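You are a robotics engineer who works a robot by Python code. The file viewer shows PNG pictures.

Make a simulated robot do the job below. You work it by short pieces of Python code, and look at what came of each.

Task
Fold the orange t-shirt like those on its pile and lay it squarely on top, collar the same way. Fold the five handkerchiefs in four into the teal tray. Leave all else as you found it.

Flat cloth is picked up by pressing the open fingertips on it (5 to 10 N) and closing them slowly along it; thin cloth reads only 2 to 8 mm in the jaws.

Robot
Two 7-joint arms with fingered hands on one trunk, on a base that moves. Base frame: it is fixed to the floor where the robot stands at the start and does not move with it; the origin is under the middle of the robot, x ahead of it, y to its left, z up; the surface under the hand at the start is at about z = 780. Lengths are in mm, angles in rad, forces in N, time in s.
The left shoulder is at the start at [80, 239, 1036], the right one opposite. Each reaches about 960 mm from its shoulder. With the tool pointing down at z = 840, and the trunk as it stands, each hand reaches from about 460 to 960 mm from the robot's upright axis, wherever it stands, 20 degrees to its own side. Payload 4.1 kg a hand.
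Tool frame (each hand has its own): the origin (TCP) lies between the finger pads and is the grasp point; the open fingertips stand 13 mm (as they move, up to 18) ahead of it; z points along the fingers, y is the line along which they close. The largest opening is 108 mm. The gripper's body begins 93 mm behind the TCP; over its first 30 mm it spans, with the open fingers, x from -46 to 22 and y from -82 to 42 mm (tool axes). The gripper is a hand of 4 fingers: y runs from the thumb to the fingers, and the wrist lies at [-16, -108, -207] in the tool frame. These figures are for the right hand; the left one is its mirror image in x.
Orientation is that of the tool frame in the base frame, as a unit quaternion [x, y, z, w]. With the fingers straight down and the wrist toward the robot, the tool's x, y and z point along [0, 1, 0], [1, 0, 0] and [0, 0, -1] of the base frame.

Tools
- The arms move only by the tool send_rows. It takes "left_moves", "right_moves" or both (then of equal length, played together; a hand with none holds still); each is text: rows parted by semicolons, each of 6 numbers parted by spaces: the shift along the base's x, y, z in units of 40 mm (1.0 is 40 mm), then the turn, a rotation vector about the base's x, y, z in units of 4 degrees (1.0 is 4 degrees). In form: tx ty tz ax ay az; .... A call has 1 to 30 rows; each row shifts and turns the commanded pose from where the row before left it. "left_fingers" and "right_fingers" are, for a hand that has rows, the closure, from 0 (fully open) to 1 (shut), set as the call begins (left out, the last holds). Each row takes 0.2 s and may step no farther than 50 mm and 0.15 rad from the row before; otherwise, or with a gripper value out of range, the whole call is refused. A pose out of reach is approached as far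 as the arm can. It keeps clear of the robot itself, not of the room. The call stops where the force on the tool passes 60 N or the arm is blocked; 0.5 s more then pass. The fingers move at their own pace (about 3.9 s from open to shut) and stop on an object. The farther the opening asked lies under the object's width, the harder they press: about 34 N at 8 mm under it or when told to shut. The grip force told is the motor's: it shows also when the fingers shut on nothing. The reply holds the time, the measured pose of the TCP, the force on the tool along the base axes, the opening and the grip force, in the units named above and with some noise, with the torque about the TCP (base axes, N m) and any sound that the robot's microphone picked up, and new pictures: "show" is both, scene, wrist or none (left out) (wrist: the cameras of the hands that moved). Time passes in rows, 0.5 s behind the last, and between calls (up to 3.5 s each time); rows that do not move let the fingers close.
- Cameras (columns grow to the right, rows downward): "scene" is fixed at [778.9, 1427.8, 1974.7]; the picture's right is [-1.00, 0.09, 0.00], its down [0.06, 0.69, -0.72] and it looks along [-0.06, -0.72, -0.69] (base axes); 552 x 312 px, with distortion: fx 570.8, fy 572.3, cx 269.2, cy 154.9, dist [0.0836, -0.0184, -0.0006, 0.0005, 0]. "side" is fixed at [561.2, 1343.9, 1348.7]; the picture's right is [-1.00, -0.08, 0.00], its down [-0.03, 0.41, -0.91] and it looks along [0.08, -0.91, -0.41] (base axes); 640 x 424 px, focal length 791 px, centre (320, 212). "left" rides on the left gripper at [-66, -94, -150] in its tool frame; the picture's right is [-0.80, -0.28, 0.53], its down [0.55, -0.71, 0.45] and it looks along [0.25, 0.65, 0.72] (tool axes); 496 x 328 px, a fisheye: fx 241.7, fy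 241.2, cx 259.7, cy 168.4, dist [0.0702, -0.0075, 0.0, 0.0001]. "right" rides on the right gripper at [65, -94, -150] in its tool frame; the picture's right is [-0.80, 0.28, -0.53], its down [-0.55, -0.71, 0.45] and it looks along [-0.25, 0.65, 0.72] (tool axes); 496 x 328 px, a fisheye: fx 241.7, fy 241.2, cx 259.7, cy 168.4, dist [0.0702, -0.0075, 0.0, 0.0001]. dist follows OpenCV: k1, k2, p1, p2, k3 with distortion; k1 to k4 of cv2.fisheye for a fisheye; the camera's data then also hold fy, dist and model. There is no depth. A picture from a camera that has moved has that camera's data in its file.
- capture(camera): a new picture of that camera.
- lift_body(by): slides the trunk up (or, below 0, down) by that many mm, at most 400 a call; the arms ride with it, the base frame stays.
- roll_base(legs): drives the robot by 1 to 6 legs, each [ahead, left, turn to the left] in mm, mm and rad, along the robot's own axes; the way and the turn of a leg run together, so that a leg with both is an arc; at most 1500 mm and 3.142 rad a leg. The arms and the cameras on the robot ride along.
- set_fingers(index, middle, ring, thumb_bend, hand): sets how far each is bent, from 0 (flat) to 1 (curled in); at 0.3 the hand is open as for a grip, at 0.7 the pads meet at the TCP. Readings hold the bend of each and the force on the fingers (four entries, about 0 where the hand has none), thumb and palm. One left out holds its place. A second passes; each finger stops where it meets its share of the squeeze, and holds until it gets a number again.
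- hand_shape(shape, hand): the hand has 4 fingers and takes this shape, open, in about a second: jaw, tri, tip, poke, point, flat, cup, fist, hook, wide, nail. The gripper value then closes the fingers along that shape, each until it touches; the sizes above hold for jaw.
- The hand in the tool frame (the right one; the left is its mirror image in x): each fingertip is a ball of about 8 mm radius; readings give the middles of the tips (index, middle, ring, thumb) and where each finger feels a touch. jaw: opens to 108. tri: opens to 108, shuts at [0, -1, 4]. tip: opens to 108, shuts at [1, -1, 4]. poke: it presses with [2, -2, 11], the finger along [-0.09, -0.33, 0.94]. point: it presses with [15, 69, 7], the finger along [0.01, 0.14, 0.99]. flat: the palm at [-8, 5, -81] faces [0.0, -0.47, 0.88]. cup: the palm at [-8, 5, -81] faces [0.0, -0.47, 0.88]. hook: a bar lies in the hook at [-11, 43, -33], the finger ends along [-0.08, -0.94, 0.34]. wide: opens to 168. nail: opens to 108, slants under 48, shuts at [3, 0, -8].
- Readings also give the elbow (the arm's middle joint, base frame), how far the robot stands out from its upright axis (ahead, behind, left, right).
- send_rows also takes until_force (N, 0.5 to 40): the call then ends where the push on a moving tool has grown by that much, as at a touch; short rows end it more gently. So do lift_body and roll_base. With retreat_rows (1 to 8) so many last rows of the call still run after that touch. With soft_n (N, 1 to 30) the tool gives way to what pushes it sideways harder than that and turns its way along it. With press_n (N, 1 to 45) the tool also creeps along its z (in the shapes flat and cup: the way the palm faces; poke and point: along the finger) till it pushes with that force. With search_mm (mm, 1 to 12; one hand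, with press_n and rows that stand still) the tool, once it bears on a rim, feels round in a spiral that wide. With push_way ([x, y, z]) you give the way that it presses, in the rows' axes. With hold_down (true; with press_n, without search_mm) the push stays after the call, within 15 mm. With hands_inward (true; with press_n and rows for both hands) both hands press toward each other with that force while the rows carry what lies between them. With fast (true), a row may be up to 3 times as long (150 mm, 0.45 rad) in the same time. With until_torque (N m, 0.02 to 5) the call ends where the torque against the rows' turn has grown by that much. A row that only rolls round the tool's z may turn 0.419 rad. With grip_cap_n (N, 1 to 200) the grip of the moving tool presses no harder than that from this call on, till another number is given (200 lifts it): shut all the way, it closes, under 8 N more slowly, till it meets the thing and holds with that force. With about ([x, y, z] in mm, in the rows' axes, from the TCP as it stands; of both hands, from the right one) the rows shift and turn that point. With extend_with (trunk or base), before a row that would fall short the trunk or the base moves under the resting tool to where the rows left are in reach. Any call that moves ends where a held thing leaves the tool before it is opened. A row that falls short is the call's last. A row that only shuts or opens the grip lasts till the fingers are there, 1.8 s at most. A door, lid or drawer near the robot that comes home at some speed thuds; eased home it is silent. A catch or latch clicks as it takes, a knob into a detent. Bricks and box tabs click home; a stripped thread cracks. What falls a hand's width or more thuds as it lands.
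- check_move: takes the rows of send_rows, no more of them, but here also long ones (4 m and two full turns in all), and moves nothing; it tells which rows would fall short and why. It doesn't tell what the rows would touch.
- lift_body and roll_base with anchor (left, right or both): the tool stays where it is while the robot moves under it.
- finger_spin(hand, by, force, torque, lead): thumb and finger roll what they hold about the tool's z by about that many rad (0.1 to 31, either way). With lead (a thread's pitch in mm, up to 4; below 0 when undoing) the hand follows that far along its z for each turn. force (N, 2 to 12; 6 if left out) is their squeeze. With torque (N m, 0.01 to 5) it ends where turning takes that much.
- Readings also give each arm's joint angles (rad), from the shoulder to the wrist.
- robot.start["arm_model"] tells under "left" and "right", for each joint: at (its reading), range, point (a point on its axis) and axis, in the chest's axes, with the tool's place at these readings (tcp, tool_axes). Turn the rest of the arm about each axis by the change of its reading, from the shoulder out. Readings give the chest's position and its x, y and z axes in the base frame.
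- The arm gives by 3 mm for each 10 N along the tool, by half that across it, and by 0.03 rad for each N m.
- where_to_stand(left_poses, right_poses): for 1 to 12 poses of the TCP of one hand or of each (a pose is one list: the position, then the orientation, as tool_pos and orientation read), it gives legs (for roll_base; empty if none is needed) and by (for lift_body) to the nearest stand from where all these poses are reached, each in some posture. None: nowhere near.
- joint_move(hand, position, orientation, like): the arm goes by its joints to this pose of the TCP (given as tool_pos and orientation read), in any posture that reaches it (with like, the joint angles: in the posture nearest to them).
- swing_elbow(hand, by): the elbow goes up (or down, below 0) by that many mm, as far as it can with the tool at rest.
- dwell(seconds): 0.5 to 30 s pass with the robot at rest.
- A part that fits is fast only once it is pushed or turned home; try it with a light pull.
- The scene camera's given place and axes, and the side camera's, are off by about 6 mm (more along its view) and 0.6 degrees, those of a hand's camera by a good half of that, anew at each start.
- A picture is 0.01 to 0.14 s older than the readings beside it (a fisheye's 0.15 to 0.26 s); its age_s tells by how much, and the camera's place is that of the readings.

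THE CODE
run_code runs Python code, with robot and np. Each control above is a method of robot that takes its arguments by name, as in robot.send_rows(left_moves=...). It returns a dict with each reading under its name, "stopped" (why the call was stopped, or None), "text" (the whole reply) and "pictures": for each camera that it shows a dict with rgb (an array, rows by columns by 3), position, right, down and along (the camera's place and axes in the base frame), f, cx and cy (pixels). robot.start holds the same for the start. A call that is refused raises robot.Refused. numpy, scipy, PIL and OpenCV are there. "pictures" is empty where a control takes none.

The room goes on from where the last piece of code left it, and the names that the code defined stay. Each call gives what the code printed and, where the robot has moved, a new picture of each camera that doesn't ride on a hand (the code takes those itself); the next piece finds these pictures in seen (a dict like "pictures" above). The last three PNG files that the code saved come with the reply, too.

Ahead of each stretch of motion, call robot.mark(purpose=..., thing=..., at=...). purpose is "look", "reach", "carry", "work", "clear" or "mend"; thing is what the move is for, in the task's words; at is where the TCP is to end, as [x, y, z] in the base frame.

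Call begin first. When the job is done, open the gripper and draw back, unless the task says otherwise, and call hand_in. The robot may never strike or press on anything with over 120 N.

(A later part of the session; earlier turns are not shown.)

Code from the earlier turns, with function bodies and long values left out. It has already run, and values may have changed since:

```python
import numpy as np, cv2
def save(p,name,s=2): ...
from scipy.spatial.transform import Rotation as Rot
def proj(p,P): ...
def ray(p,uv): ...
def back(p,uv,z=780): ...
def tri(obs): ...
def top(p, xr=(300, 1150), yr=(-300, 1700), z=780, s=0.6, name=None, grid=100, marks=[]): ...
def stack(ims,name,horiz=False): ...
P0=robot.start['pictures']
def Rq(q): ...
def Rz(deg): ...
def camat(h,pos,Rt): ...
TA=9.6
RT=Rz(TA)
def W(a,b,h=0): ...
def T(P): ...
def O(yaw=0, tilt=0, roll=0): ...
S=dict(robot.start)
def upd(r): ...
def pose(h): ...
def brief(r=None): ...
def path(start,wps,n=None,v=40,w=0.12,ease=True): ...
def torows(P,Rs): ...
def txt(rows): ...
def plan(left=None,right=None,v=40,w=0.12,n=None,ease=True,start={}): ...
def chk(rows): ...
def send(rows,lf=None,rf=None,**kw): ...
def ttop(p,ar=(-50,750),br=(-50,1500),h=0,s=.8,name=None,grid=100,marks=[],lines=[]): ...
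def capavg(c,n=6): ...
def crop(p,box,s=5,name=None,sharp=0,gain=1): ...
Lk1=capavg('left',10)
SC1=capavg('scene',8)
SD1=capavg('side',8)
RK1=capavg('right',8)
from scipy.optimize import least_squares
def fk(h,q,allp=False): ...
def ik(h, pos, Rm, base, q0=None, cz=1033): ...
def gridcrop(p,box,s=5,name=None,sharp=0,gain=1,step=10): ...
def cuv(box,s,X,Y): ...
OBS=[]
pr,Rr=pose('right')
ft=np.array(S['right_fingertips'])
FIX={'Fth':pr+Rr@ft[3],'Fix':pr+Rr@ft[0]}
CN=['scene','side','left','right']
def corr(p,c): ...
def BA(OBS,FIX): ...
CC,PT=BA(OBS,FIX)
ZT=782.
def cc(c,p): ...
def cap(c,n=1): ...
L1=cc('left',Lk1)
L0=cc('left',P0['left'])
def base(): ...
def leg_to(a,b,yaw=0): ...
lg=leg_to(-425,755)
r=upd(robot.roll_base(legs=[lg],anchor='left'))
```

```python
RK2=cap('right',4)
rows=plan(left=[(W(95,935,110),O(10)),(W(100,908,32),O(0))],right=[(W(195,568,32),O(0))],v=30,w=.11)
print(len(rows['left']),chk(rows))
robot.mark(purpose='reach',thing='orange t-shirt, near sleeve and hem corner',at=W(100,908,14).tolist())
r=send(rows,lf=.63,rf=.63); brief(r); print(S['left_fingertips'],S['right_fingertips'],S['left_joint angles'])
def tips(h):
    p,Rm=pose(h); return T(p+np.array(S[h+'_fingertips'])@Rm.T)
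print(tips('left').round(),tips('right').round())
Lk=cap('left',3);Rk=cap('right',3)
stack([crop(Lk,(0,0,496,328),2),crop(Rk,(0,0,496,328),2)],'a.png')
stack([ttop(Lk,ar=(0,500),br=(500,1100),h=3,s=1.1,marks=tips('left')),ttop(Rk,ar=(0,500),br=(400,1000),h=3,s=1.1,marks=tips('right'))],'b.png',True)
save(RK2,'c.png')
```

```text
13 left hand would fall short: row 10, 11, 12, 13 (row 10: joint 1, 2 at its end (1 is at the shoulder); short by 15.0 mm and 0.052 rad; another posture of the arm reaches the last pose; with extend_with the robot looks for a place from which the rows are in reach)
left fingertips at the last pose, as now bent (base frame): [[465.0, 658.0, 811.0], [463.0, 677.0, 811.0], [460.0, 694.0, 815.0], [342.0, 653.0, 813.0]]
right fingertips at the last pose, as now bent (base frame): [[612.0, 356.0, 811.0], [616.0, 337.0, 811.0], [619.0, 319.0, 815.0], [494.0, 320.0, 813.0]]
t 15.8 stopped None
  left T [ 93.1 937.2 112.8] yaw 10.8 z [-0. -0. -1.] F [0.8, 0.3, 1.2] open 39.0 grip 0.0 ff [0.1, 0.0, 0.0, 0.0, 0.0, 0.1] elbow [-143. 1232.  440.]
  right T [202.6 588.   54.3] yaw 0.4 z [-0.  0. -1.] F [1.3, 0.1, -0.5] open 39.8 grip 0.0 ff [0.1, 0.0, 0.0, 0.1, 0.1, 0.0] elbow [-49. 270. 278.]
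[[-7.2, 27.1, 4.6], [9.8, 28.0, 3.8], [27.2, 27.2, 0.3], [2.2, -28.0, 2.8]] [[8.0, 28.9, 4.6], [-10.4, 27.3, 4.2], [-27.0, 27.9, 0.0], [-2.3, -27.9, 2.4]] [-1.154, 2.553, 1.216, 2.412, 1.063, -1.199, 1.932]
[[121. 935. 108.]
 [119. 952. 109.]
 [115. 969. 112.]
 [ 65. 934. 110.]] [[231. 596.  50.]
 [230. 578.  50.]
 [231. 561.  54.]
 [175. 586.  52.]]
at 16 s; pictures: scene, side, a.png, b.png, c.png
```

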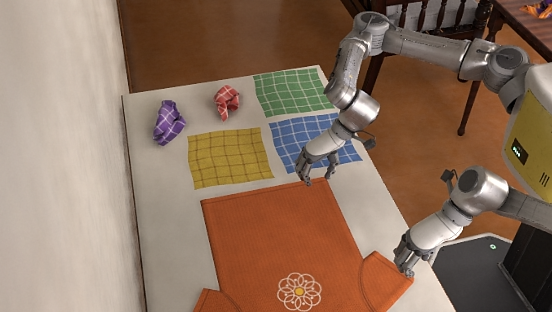

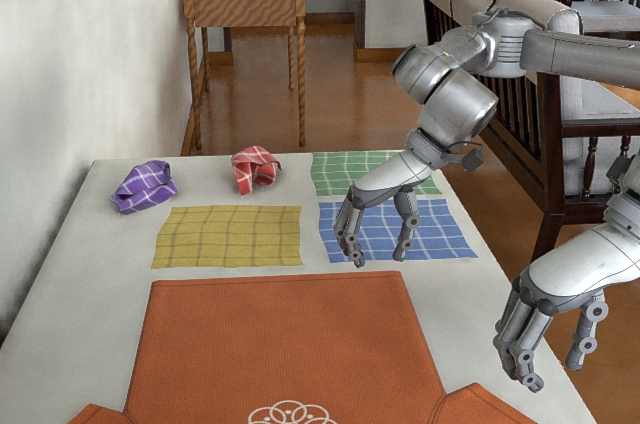

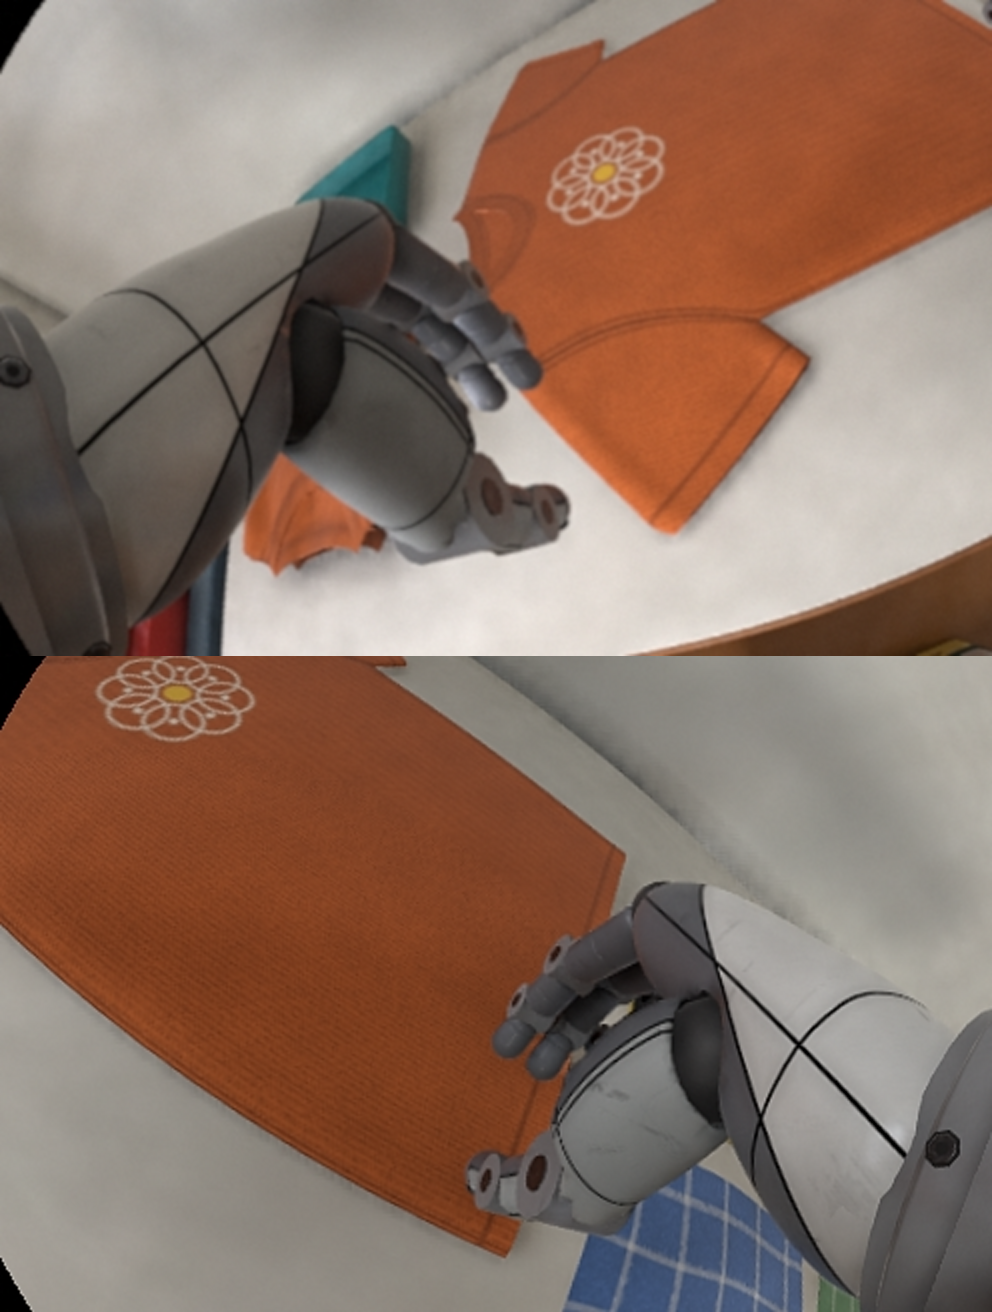

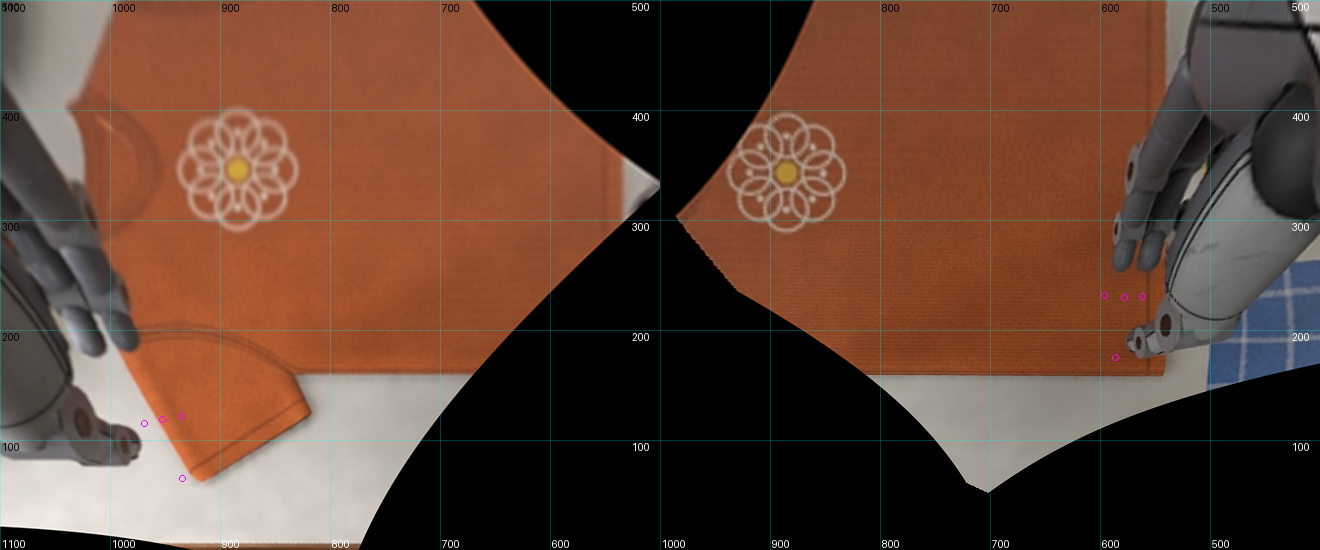

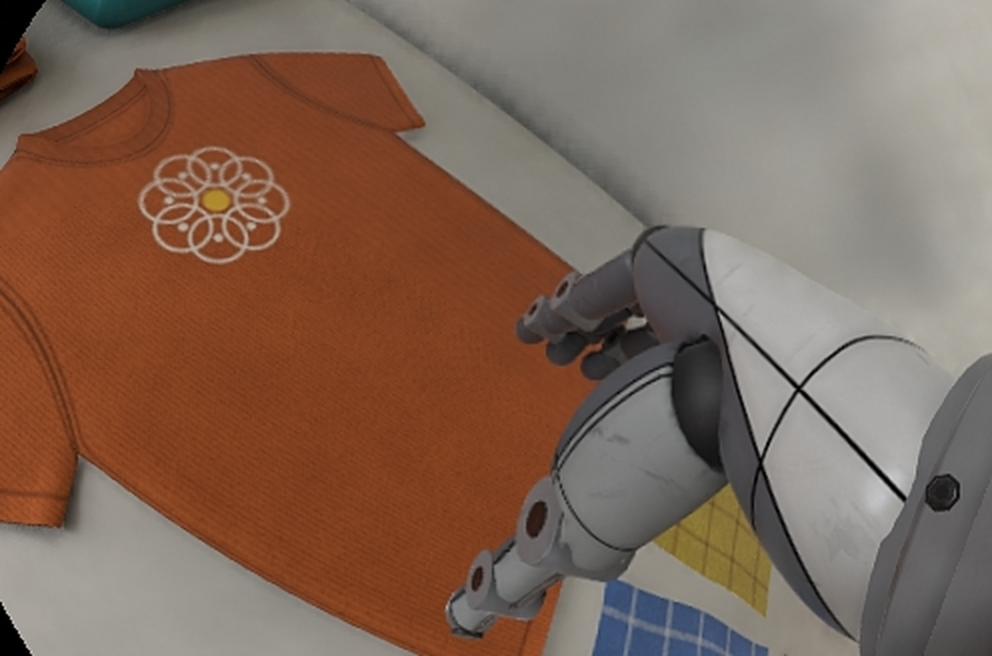

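```python
robot.mark(purpose='mend',thing='left arm posture for the sleeve',at=S['left_tool_pos'])
r=upd(robot.swing_elbow(hand='left',by=-260)); brief(r); print(S['left_joint angles'])
rows=plan(left=[(W(100,908,22),O(0))],right=[(W(195,568,22),O(0))],v=30,w=.11)
print(len(rows['left']),chk(rows))
```

```text
t 16.3 stopped None
  left T [ 93.2 937.3 112.8] yaw 10.8 z [-0. -0. -1.] F [0.7, 0.2, 1.1] open 39.0 grip 0.0 ff [0.0, 0.0, 0.1, 0.1, 0.0, 0.0] elbow [-143. 1232.  440.]
  right T [202.6 588.2  54.4] yaw 0.4 z [-0.  0. -1.] F [1.1, 0.3, -0.5] open 39.8 grip 0.0 ff [0.1, 0.1, 0.0, 0.0, 0.0, 0.1] elbow [-49. 270. 278.]
[-1.154, 2.553, 1.216, 2.412, 1.063, -1.199, 1.932]
4 left hand would fall short: row 1, 2, 3, 4 (row 1: joint 1, 2 at its end (1 is at the shoulder); short by 10.0 mm and 0.017 rad; another posture of the arm reaches the last pose; with extend_with the robot looks for a place from which the rows are in reach)
left fingertips at the last pose, as now bent (base frame): [[432.0, 654.0, 800.0], [430.0, 672.0, 800.0], [427.0, 688.0, 804.0], [376.0, 654.0, 801.0]]
right fingertips at the last pose, as now bent (base frame): [[581.0, 350.0, 799.0], [584.0, 332.0, 800.0], [586.0, 316.0, 804.0], [527.0, 331.0, 801.0]]
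at 16 s; pictures: scene, side
```

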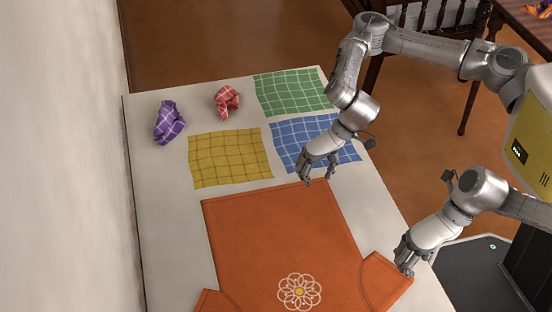

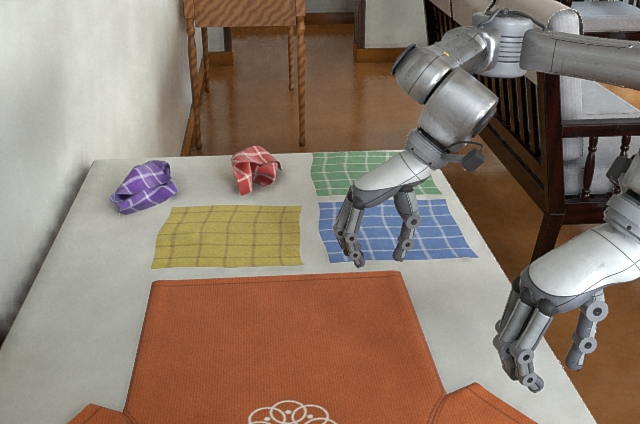

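```python
B=base(); q0=np.array(S['left_joint angles'])
def fkT(h,q,B=None):
    B=B or base(); c=W(B[0],B[1]); c[2]=S['chest position'][2]; Rb=Rz(TA+B[2]); p,R_,pts=fk(h,q,True)
    return T(c+Rb@p),Rb@R_,T(c+pts@Rb.T)
print(fkT('left',q0)[0])
for seed in([.9,.9,-.9,2.3,.6,-1.8,1.3],[1.4,1.2,-1.3,2.3,.8,-1.5,1.7],[2.2,1.6,-2.0,2.3,1.,-1.3,1.9],[.5,1.1,-.3,2.3,1,-1.8,.8]):
    e,q=ik('left',W(100,908,75),O(0),B,seed); print(round(e,1),q.round(2),'elbow',fkT('left',q)[2][3].round())
    print([fkT('left',q0+(q-q0)*u)[0].round().tolist() for u in(.2,.4,.6,.8)])
```

```text
[ 88.64774464 933.46241522 117.53902   ]
0.0 [ 0.91  0.86 -0.8   2.46  0.77 -1.88  1.4 ] elbow [ -74. 1226.  137.]
[[96.0, 1132.0, 202.0], [54.0, 1247.0, 196.0], [54.0, 1233.0, 121.0], [93.0, 1097.0, 69.0]]
0.0 [ 0.91  0.86 -0.8   2.46  0.77 -1.87  1.4 ] elbow [ -74. 1227.  137.]
[[96.0, 1132.0, 202.0], [54.0, 1247.0, 196.0], [54.0, 1233.0, 121.0], [93.0, 1097.0, 69.0]]
0.0 [ 2.18  1.04 -2.39  2.46  0.7  -0.88  2.16] elbow [ -95. 1171.  503.]
[[104.0, 1130.0, 197.0], [95.0, 1190.0, 172.0], [126.0, 1070.0, 110.0], [114.0, 908.0, 79.0]]
0.0 [ 0.85  0.78 -0.72  2.45  0.72 -1.96  1.32] elbow [ -75. 1208.  104.]
[[96.0, 1139.0, 205.0], [49.0, 1258.0, 198.0], [47.0, 1245.0, 118.0], [89.0, 1106.0, 63.0]]
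at 16 s; pictures: none, as the robot has not moved
```

```python
e,q=ik('left',W(102,912,110),O(0),B,[1.3,1.0,-1.2,2.44,.9,-1.55,1.6]); print(e,q.round(2),fkT('left',q)[2][3].round())
robot.mark(purpose='mend',thing='left arm posture for the sleeve',at=W(102,912,110).tolist())
try:
    r=upd(robot.joint_move(hand='left',position=W(102,912,110).tolist(),orientation=Rot.from_matrix(O(0)).as_quat().tolist(),like=q.tolist())); brief(r); print(S['left_joint angles'])
except robot.Refused as ex: print('refused',ex)
rows=plan(left=[(W(100,908,22),O(0))],right=[(W(195,568,22),O(0))],v=30,w=.11)
print(len(rows['left']),chk(rows))
```

```text
0.015843176801475588 [ 0.97  0.88 -0.74  2.46  0.88 -1.91  1.4 ] [ -65. 1227.  161.]
t 20.8 stopped None
  left T [101.9 912.2 110. ] yaw 0.2 z [-0. -0. -1.] F [0.3, 1.4, -0.9] open 39.0 grip 0.1 ff [0.0, 0.0, 0.0, 0.1, 0.0, 0.0] elbow [ -63. 1244.  195.]
  right T [202.6 588.4  54.5] yaw 0.4 z [-0.  0. -1.] F [0.1, -0.1, -0.2] open 39.8 grip 0.1 ff [0.1, 0.0, 0.1, 0.0, 0.0, 0.0] elbow [-49. 270. 278.]
[1.059, 0.96, -0.838, 2.487, 0.922, -1.833, 1.492]
4 every row is in reach
left fingertips at the last pose, as now bent (base frame): [[432.0, 653.0, 800.0], [430.0, 671.0, 800.0], [428.0, 688.0, 804.0], [376.0, 654.0, 801.0]]
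right fingertips at the last pose, as now bent (base frame): [[581.0, 350.0, 799.0], [584.0, 332.0, 800.0], [586.0, 315.0, 804.0], [527.0, 331.0, 801.0]]
at 21 s; pictures: scene, side
```

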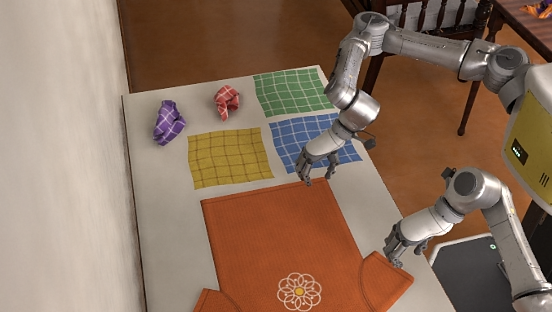

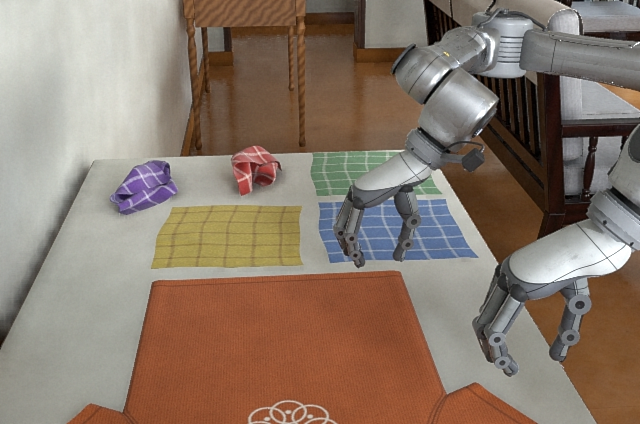

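```python
def go(left=None,right=None,lf=None,rf=None,v=35,w=.11,n=None,ease=True,quiet=False,**kw):
    rows=plan(left,right,v,w,n,ease); c=chk(rows)
    if not c.startswith('every row is in reach'): raise RuntimeError(c)
    r=send(rows,lf,rf,**kw)
    if not quiet: print(len(next(iter(rows.values()))),'rows'); brief(r)
    if r['stopped'] or 'short' in r['text']: print(r['text'][:400])
    return r
def still(hs,n): return {h:np.zeros((n,6)) for h in hs}
robot.mark(purpose='reach',thing='orange t-shirt, near sleeve and hem corner',at=W(100,908,14).tolist())
go(left=[(W(100,909,21),O(0,1.8))],right=[(W(196,568,21),O(0,1.8))],v=25)
r=send(still(('left','right'),6),press_n=7); brief(r); print(r['text'])
print(tips('left').round(1),tips('right').round(1))
Lk=cap('left',2);Rk=cap('right',2)
stack([crop(Lk,(150,100,400,328),3),crop(Rk,(120,100,370,328),3)],'a.png',True)
```

```text
5 rows
t 22.2 stopped None
  left T [ 99.8 909.   21. ] yaw -0.2 z [ 0.03  0.   -1.  ] F [-0.6, 0.9, -0.2] open 39.0 grip 0.0 ff [0.0, 0.1, 0.0, 0.0, 0.0, 0.0] elbow [ -87. 1247.  137.]
  right T [196.4 567.7  21.2] yaw -0.4 z [ 0.03 -0.   -1.  ] F [1.9, -0.5, -2.5] open 39.8 grip 0.0 ff [0.0, 0.1, 0.0, 0.0, 0.1, 0.0] elbow [-64. 253. 263.]
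t 23.8 stopped None
  left T [ 99.9 909.3  13.1] yaw -0.2 z [ 0.02 -0.   -1.  ] F [-0.3, 0.5, 7.3] open 40.0 grip 0.2 ff [0.0, 0.0, 0.0, 0.1, 0.1, 0.0] elbow [ -90. 1248.  131.]
  right T [196.6 568.1  11.5] yaw -0.4 z [ 0.03 -0.   -1.  ] F [1.2, -2.1, 9.0] open 41.0 grip 0.0 ff [0.0, 0.0, 0.0, 0.0, 0.0, 0.1] elbow [-63. 254. 257.]
t: 23.8
left_tool_pos: [403.9, 658.2, 795.1]
left_orientation: [0.647, 0.763, 0.009, 0.008]
left_wrist_force: [-0.3, 0.5, 7.3]
left_mean force: [-0.1, 0.6, 3.59]
left_wrist_torque: [-0.38, 0.21, -0.07]
left_opening: 40.0
left_grasp_force: 0.2
left_shape: jaw
left_bend: [0.55, 0.55, 0.55, 0.55]
left_finger forces: [0.0, 0.0, 0.0, 0.1, 0.1, 0.0]
left_fingertips: [[-7.2, 27.1, 4.6], [9.8, 28.0, 3.8], [27.2, 27.2, 0.3], [2.2, -28.0, 2.8]]
left_joint angles: [0.88, 0.923, -1.025, 2.457, 0.578, -1.714, 1.477]
left_elbow: [160.0, 960.0, 913.0]
right_tool_pos: [556.1, 337.9, 793.5]
right_orientation: [0.648, 0.761, 0.011, 0.01]
right_wrist_force: [1.2, -2.1, 9.0]
right_mean force: [1.22, -1.65, 3.71]
right_wrist_torque: [0.34, 0.39, 0.13]
right_opening: 41.0
right_grasp_force: 0.0
right_shape: jaw
right_bend: [0.56, 0.55, 0.55, 0.55]
right_finger forces: [0.0, 0.0, 0.0, 0.0, 0.0, 0.1]
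right_fingertips: [[8.3, 28.4, 3.6], [-9.4, 26.9, 3.4], [-27.0, 27.9, 0.0], [-2.3, -27.9, 2.4]]
right_joint angles: [1.211, 1.107, -1.122, 1.911, -2.208, 1.258, -1.972]
right_elbow: [353.0, -15.0, 1039.0]
left joints allow a turn about the tool's z of: [4.538, -1.222]
right joints allow a turn about the tool's z of: [5.411, -0.698]
trunk travel left (down, up): [-540.0, 400.0]
robot x, y, heading: [-92.2, 415.5, 0.181]
stands out: [690.0, 290.0, 560.0, 580.0]
chest position: [-92.4, 418.1, 1033.4]
chest axes: [[0.9835, 0.1811, -0.0023], [-0.1811, 0.9835, 0.0001], [0.0023, 0.0003, 1.0]]
[[127.1 902.    9.2]
 [128.1 919.   10. ]
 [127.2 936.4  13.4]
 [ 72.  911.6   9.6]] [[225.1 576.2   8.7]
 [223.5 558.5   8.9]
 [224.3 540.9  12.4]
 [168.8 566.    8.3]]
at 24 s; pictures: scene, side, a.png
```

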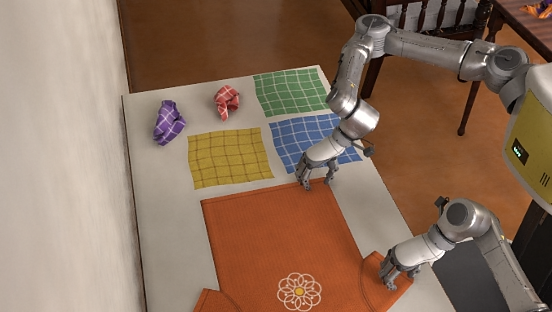

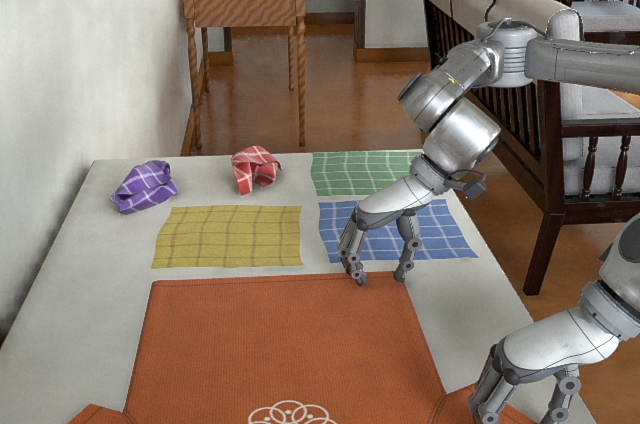

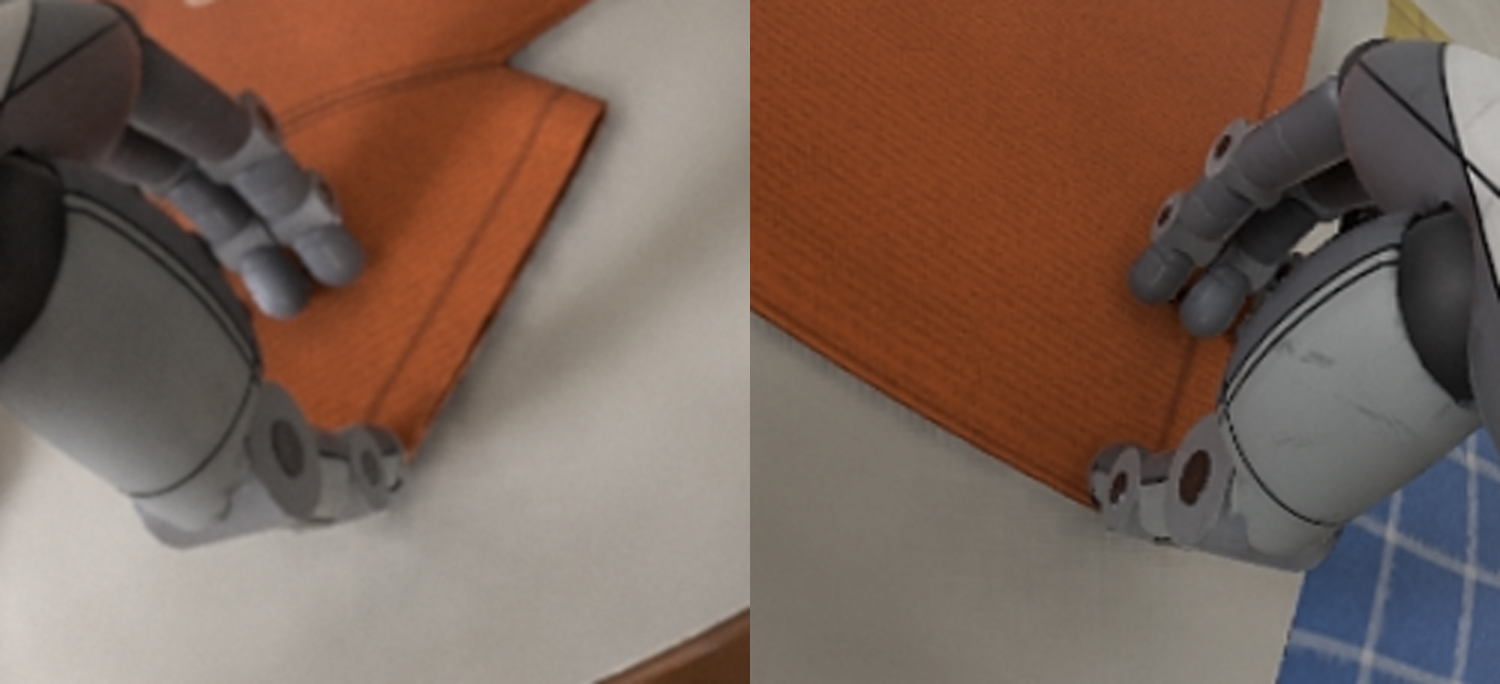

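```python
def shiftrows(dT,n,extra=0):
    d=RT@np.array(dT,float)/40/n; return np.r_[np.tile(np.r_[d,0,0,0],(n,1)),np.zeros((extra,6))]
robot.mark(purpose='work',thing='orange t-shirt, pinch near side',at=W(118,909,13).tolist())
r=send({'left':shiftrows((18,0,0),7,4),'right':shiftrows((18,0,0),7,4)},lf=1,rf=1,press_n=7); brief(r)
print(tips('left').round(1),tips('right').round(1))
def wr(name='a.png',s=3):
    global Lk,Rk
    Lk=cap('left',2);Rk=cap('right',2)
    stack([crop(Lk,(150,100,400,328),s),crop(Rk,(120,100,370,328),s)],name,True)
wr(); crop(cap('side',3),(300,200,640,424),3.5,'b.png')
```

```text
t 26.6 stopped None
  left T [117.4 908.6  12.3] yaw -0.2 z [ 0.03 -0.   -1.  ] F [-0.4, 1.9, 4.7] open 0.0 grip 34.2 ff [0.0, 0.1, 0.1, 0.0, 0.1, 0.0] elbow [ -87. 1244.  132.]
  right T [213.7 568.4  11.5] yaw -0.4 z [ 0.03 -0.   -1.  ] F [-1.0, 0.1, 5.7] open 0.0 grip 34.2 ff [0.0, 0.0, 0.0, 0.0, 0.0, 0.0] elbow [-57. 260. 256.]
[[118.5 900.1   8.4]
 [116.4 920.1   8.6]
 [117.4 935.6  12.3]
 [106.2 908.    8.6]] [[217.  577.4   6.5]
 [214.7 555.1   8.8]
 [213.2 541.6  11.3]
 [205.6 570.    8. ]]
at 27 s; pictures: scene, side, a.png, b.png
```

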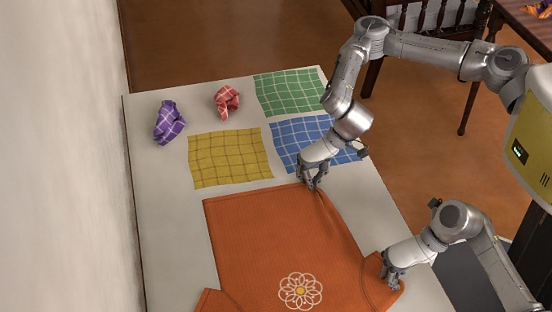

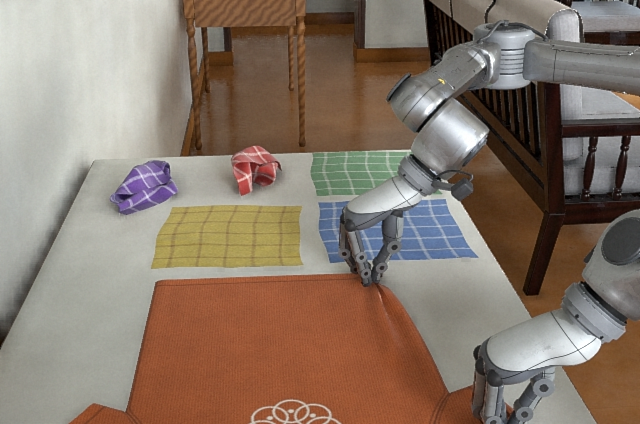

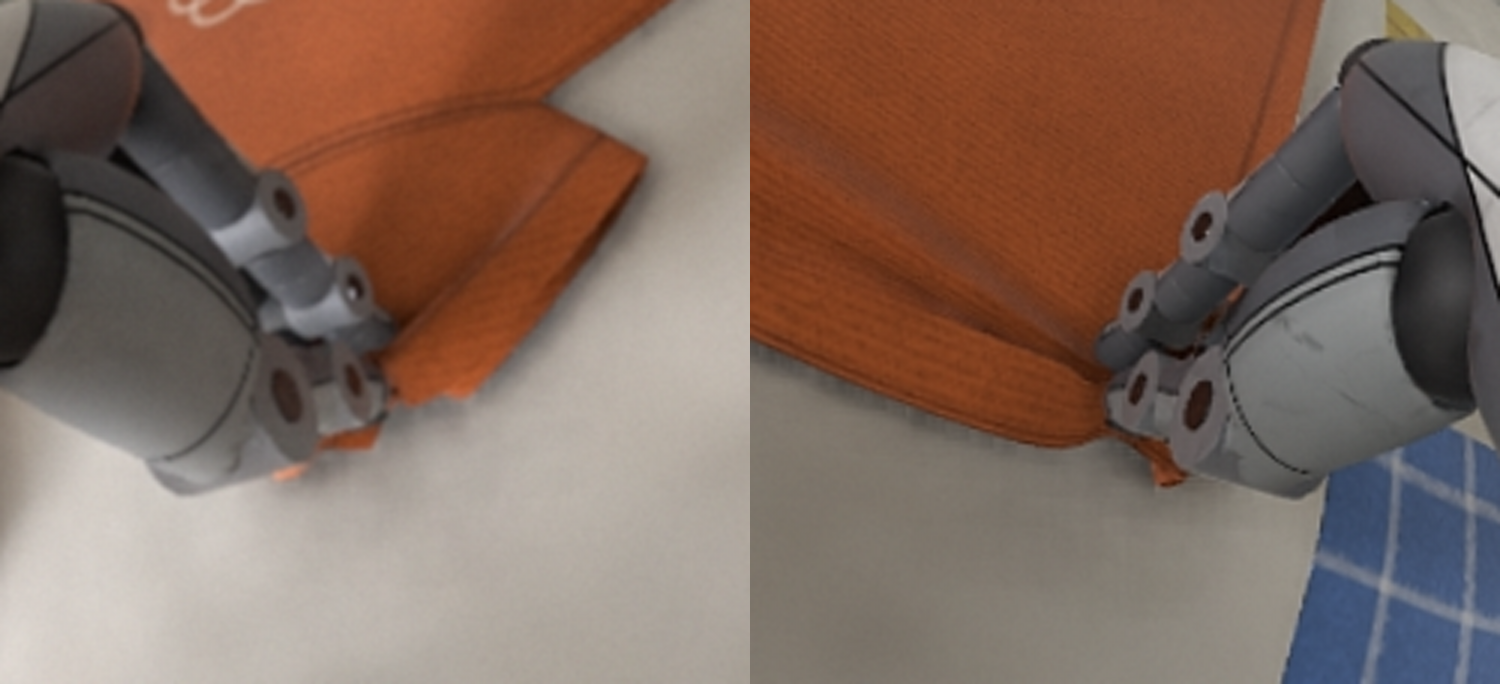

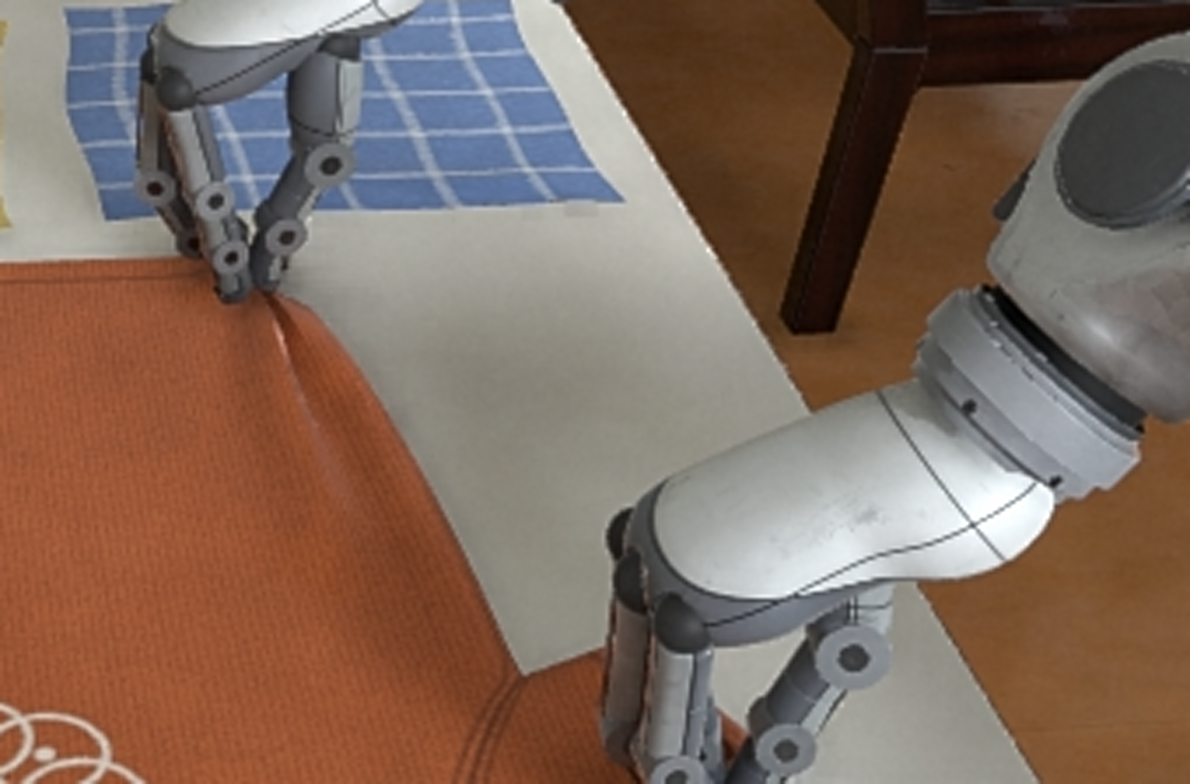

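```python
robot.mark(purpose='work',thing='orange t-shirt, fold near side',at=W(305,905,215).tolist())
go(left=[(W(150,908,85),O(0)),(W(228,906,175),O(0)),(W(305,905,213),O(0))],right=[(W(228,569,48),O(0)),(W(262,571,92),O(0)),(W(305,573,118),O(0))],v=22)
Lk=cap('left',3);Rk=cap('right',3)
stack([crop(Lk,(0,0,496,328),2),crop(Rk,(0,0,496,328),2)],'a.png')
```

```text
15 rows
t 30.7 stopped None
  left T [305.6 904.8 210.5] yaw -0.2 z [ 0.  0. -1.] F [0.7, 1.1, -1.5] open 0.0 grip 33.9 ff [0.1, 0.0, 0.0, 0.1, 0.0, 0.0] elbow [1.000e+00 1.161e+03 2.670e+02]
  right T [305.2 572.1 114.8] yaw 0.1 z [-0. -0. -1.] F [-0.1, 1.0, -1.2] open 0.0 grip 34.1 ff [0.1, 0.1, 0.0, 0.0, 0.0, 0.0] elbow [-23. 304. 298.]
at 31 s; pictures: scene, side, a.png
```

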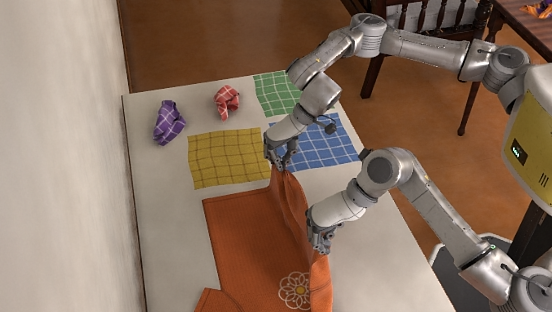

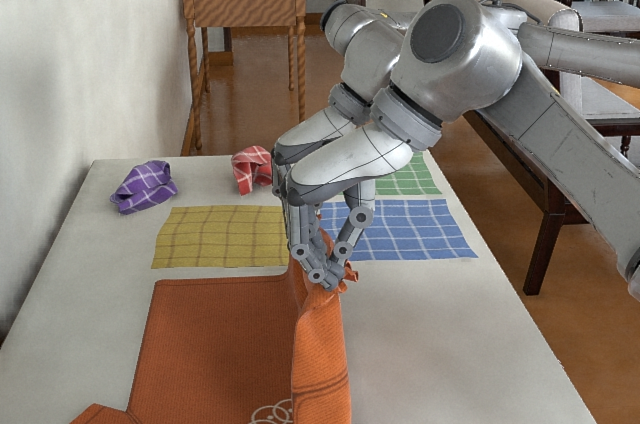

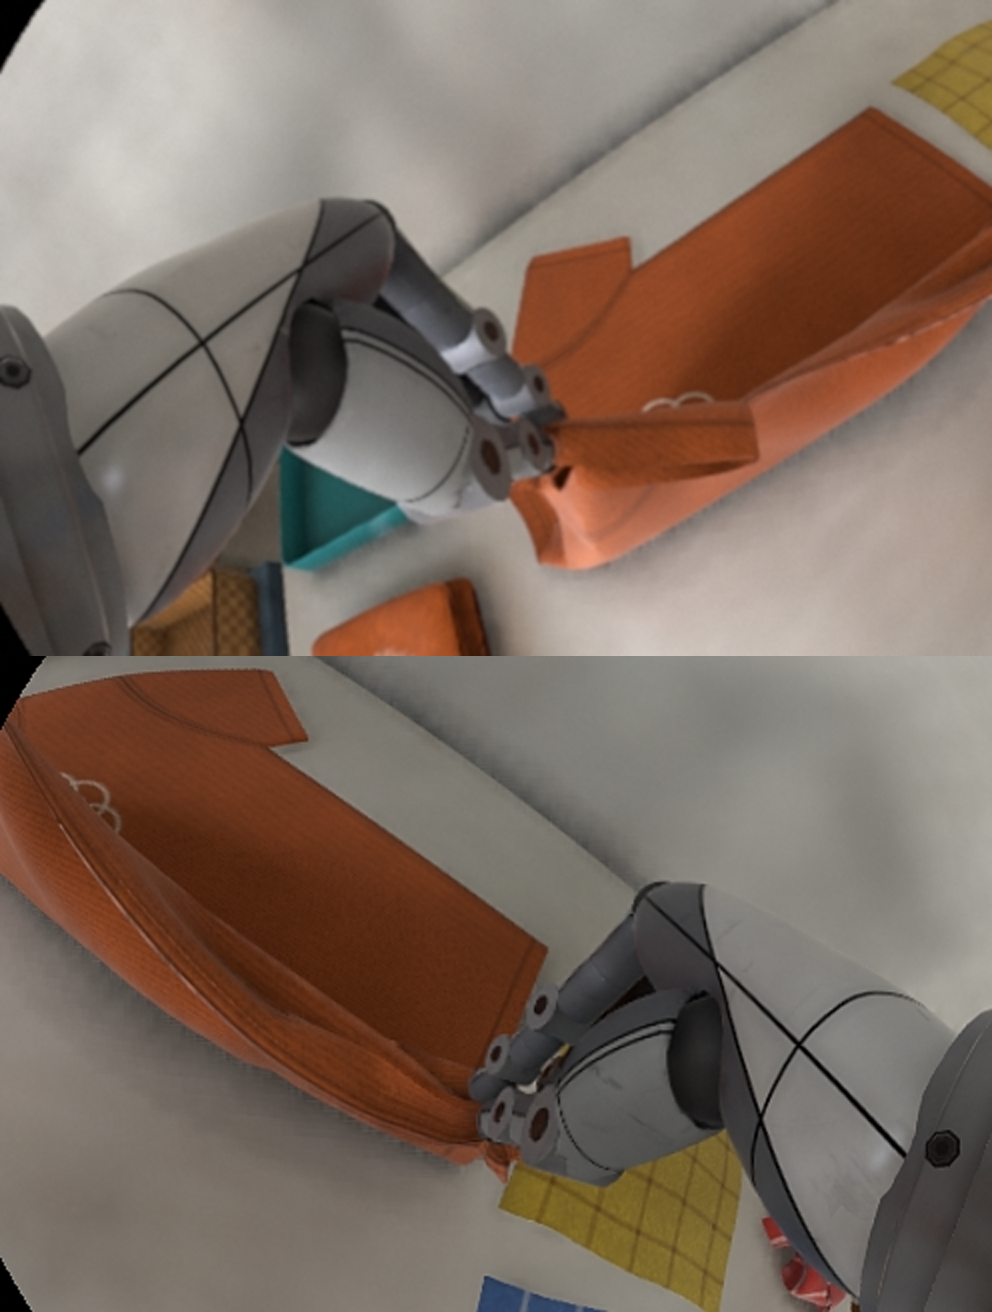

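```python
Lk=cap('left',10);Rk=cap('right',6); Sc=cap('scene',8)
crop(Lk,(240,170,440,310),6,'a.png',1.0,1.0)
crop(Sc,(230,140,380,312),6,'b.png',.5,1.2)
crop(Rk,(0,0,260,270),4,'c.png',.5,1.5)
print(proj(Lk,W(300,883,25)),proj(Lk,W(300,1000,25)))
```

```text
[348.04513638 251.29981952] [276.93675484 287.98866275]
at 31 s; pictures: a.png, b.png, c.png
```

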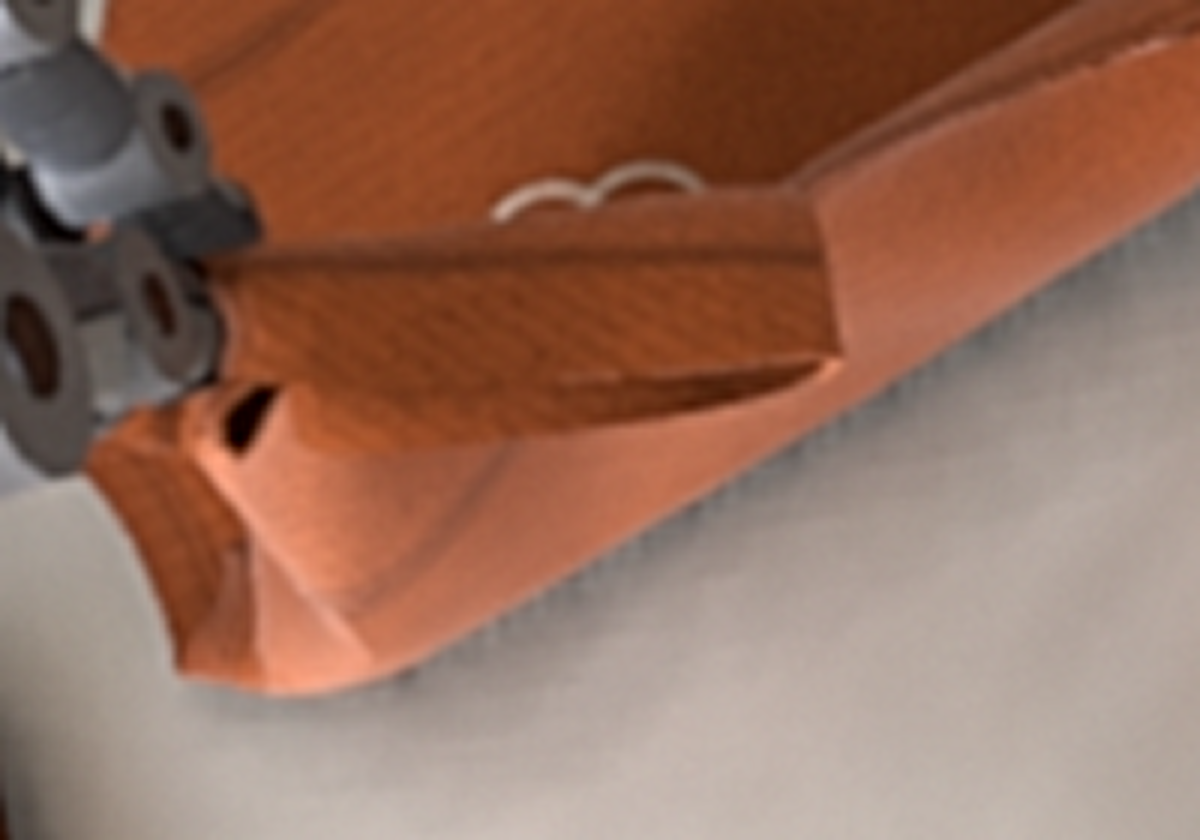

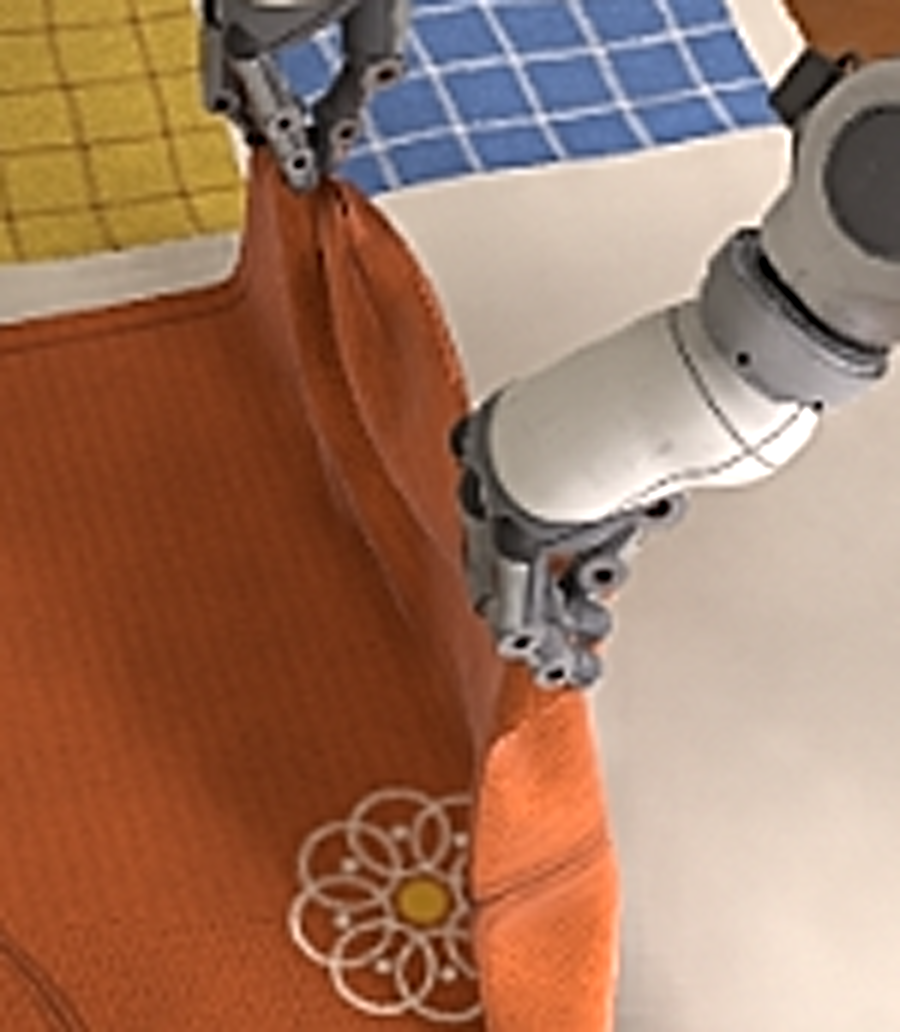

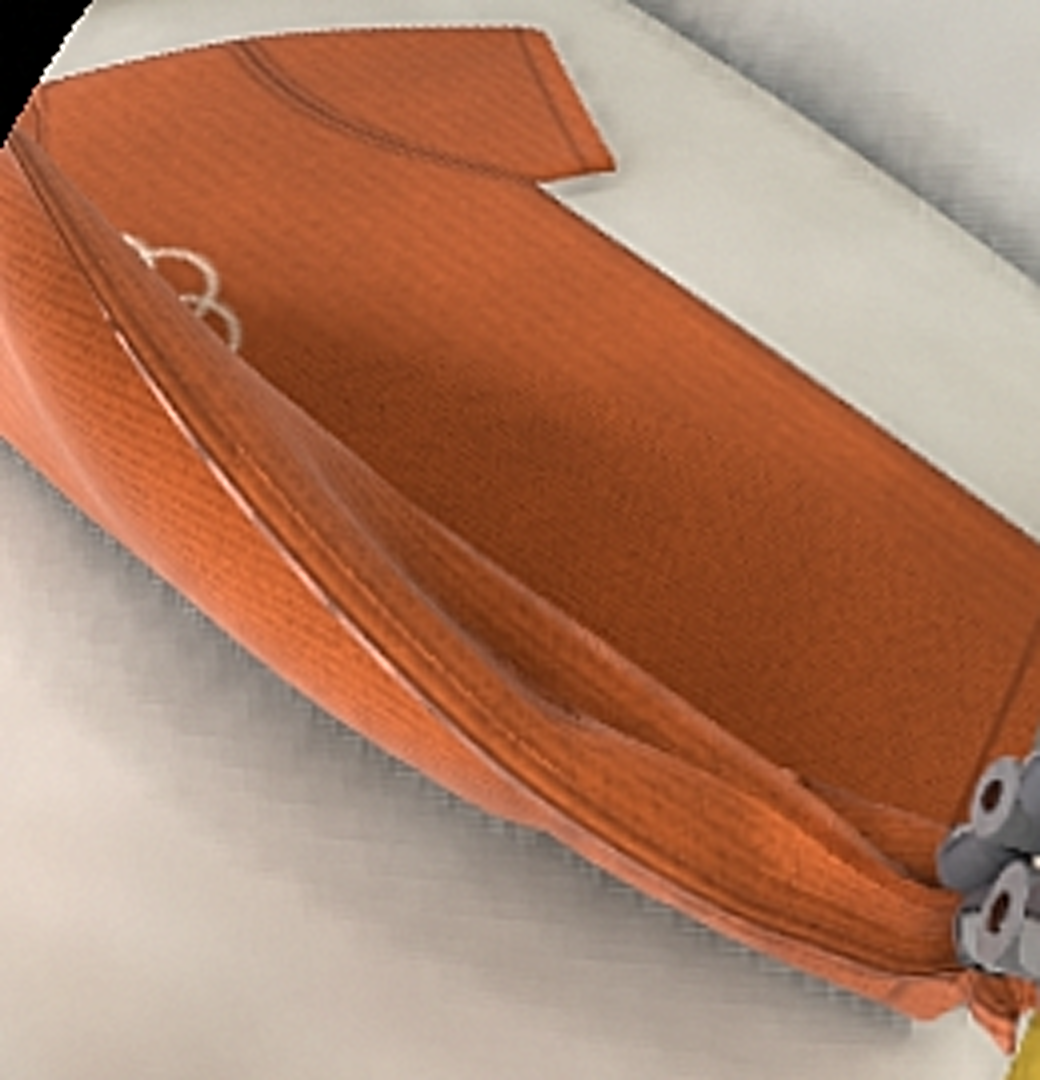

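```python
robot.mark(purpose='work',thing='orange t-shirt, lift to see its back and turn it over',at=W(295,905,320).tolist())
go(left=[(W(295,906,320),O(0,8))],right=[(W(295,571,224),O(0,8))],v=22)
Lk=cap('left',4);Rk=cap('right',3)
stack([crop(Lk,(0,0,496,328),2),crop(Rk,(0,0,496,328),2,gain=1.3)],'a.png')
```

```text
6 rows
t 33.1 stopped None
  left T [295.3 905.5 319.9] yaw 0.4 z [ 0.14 -0.   -0.99] F [0.0, 0.6, -1.2] open 0.0 grip 34.4 ff [0.1, 0.0, 0.0, 0.0, 0.0, 0.0] elbow [  -3. 1160.  321.]
  right T [295.8 570.7 223.7] yaw -0.0 z [ 0.14  0.01 -0.99] F [0.8, 0.5, 1.0] open 0.0 grip 34.5 ff [0.1, 0.0, 0.1, 0.0, 0.0, 0.0] elbow [-40. 293. 346.]
at 33 s; pictures: scene, side, a.png
```

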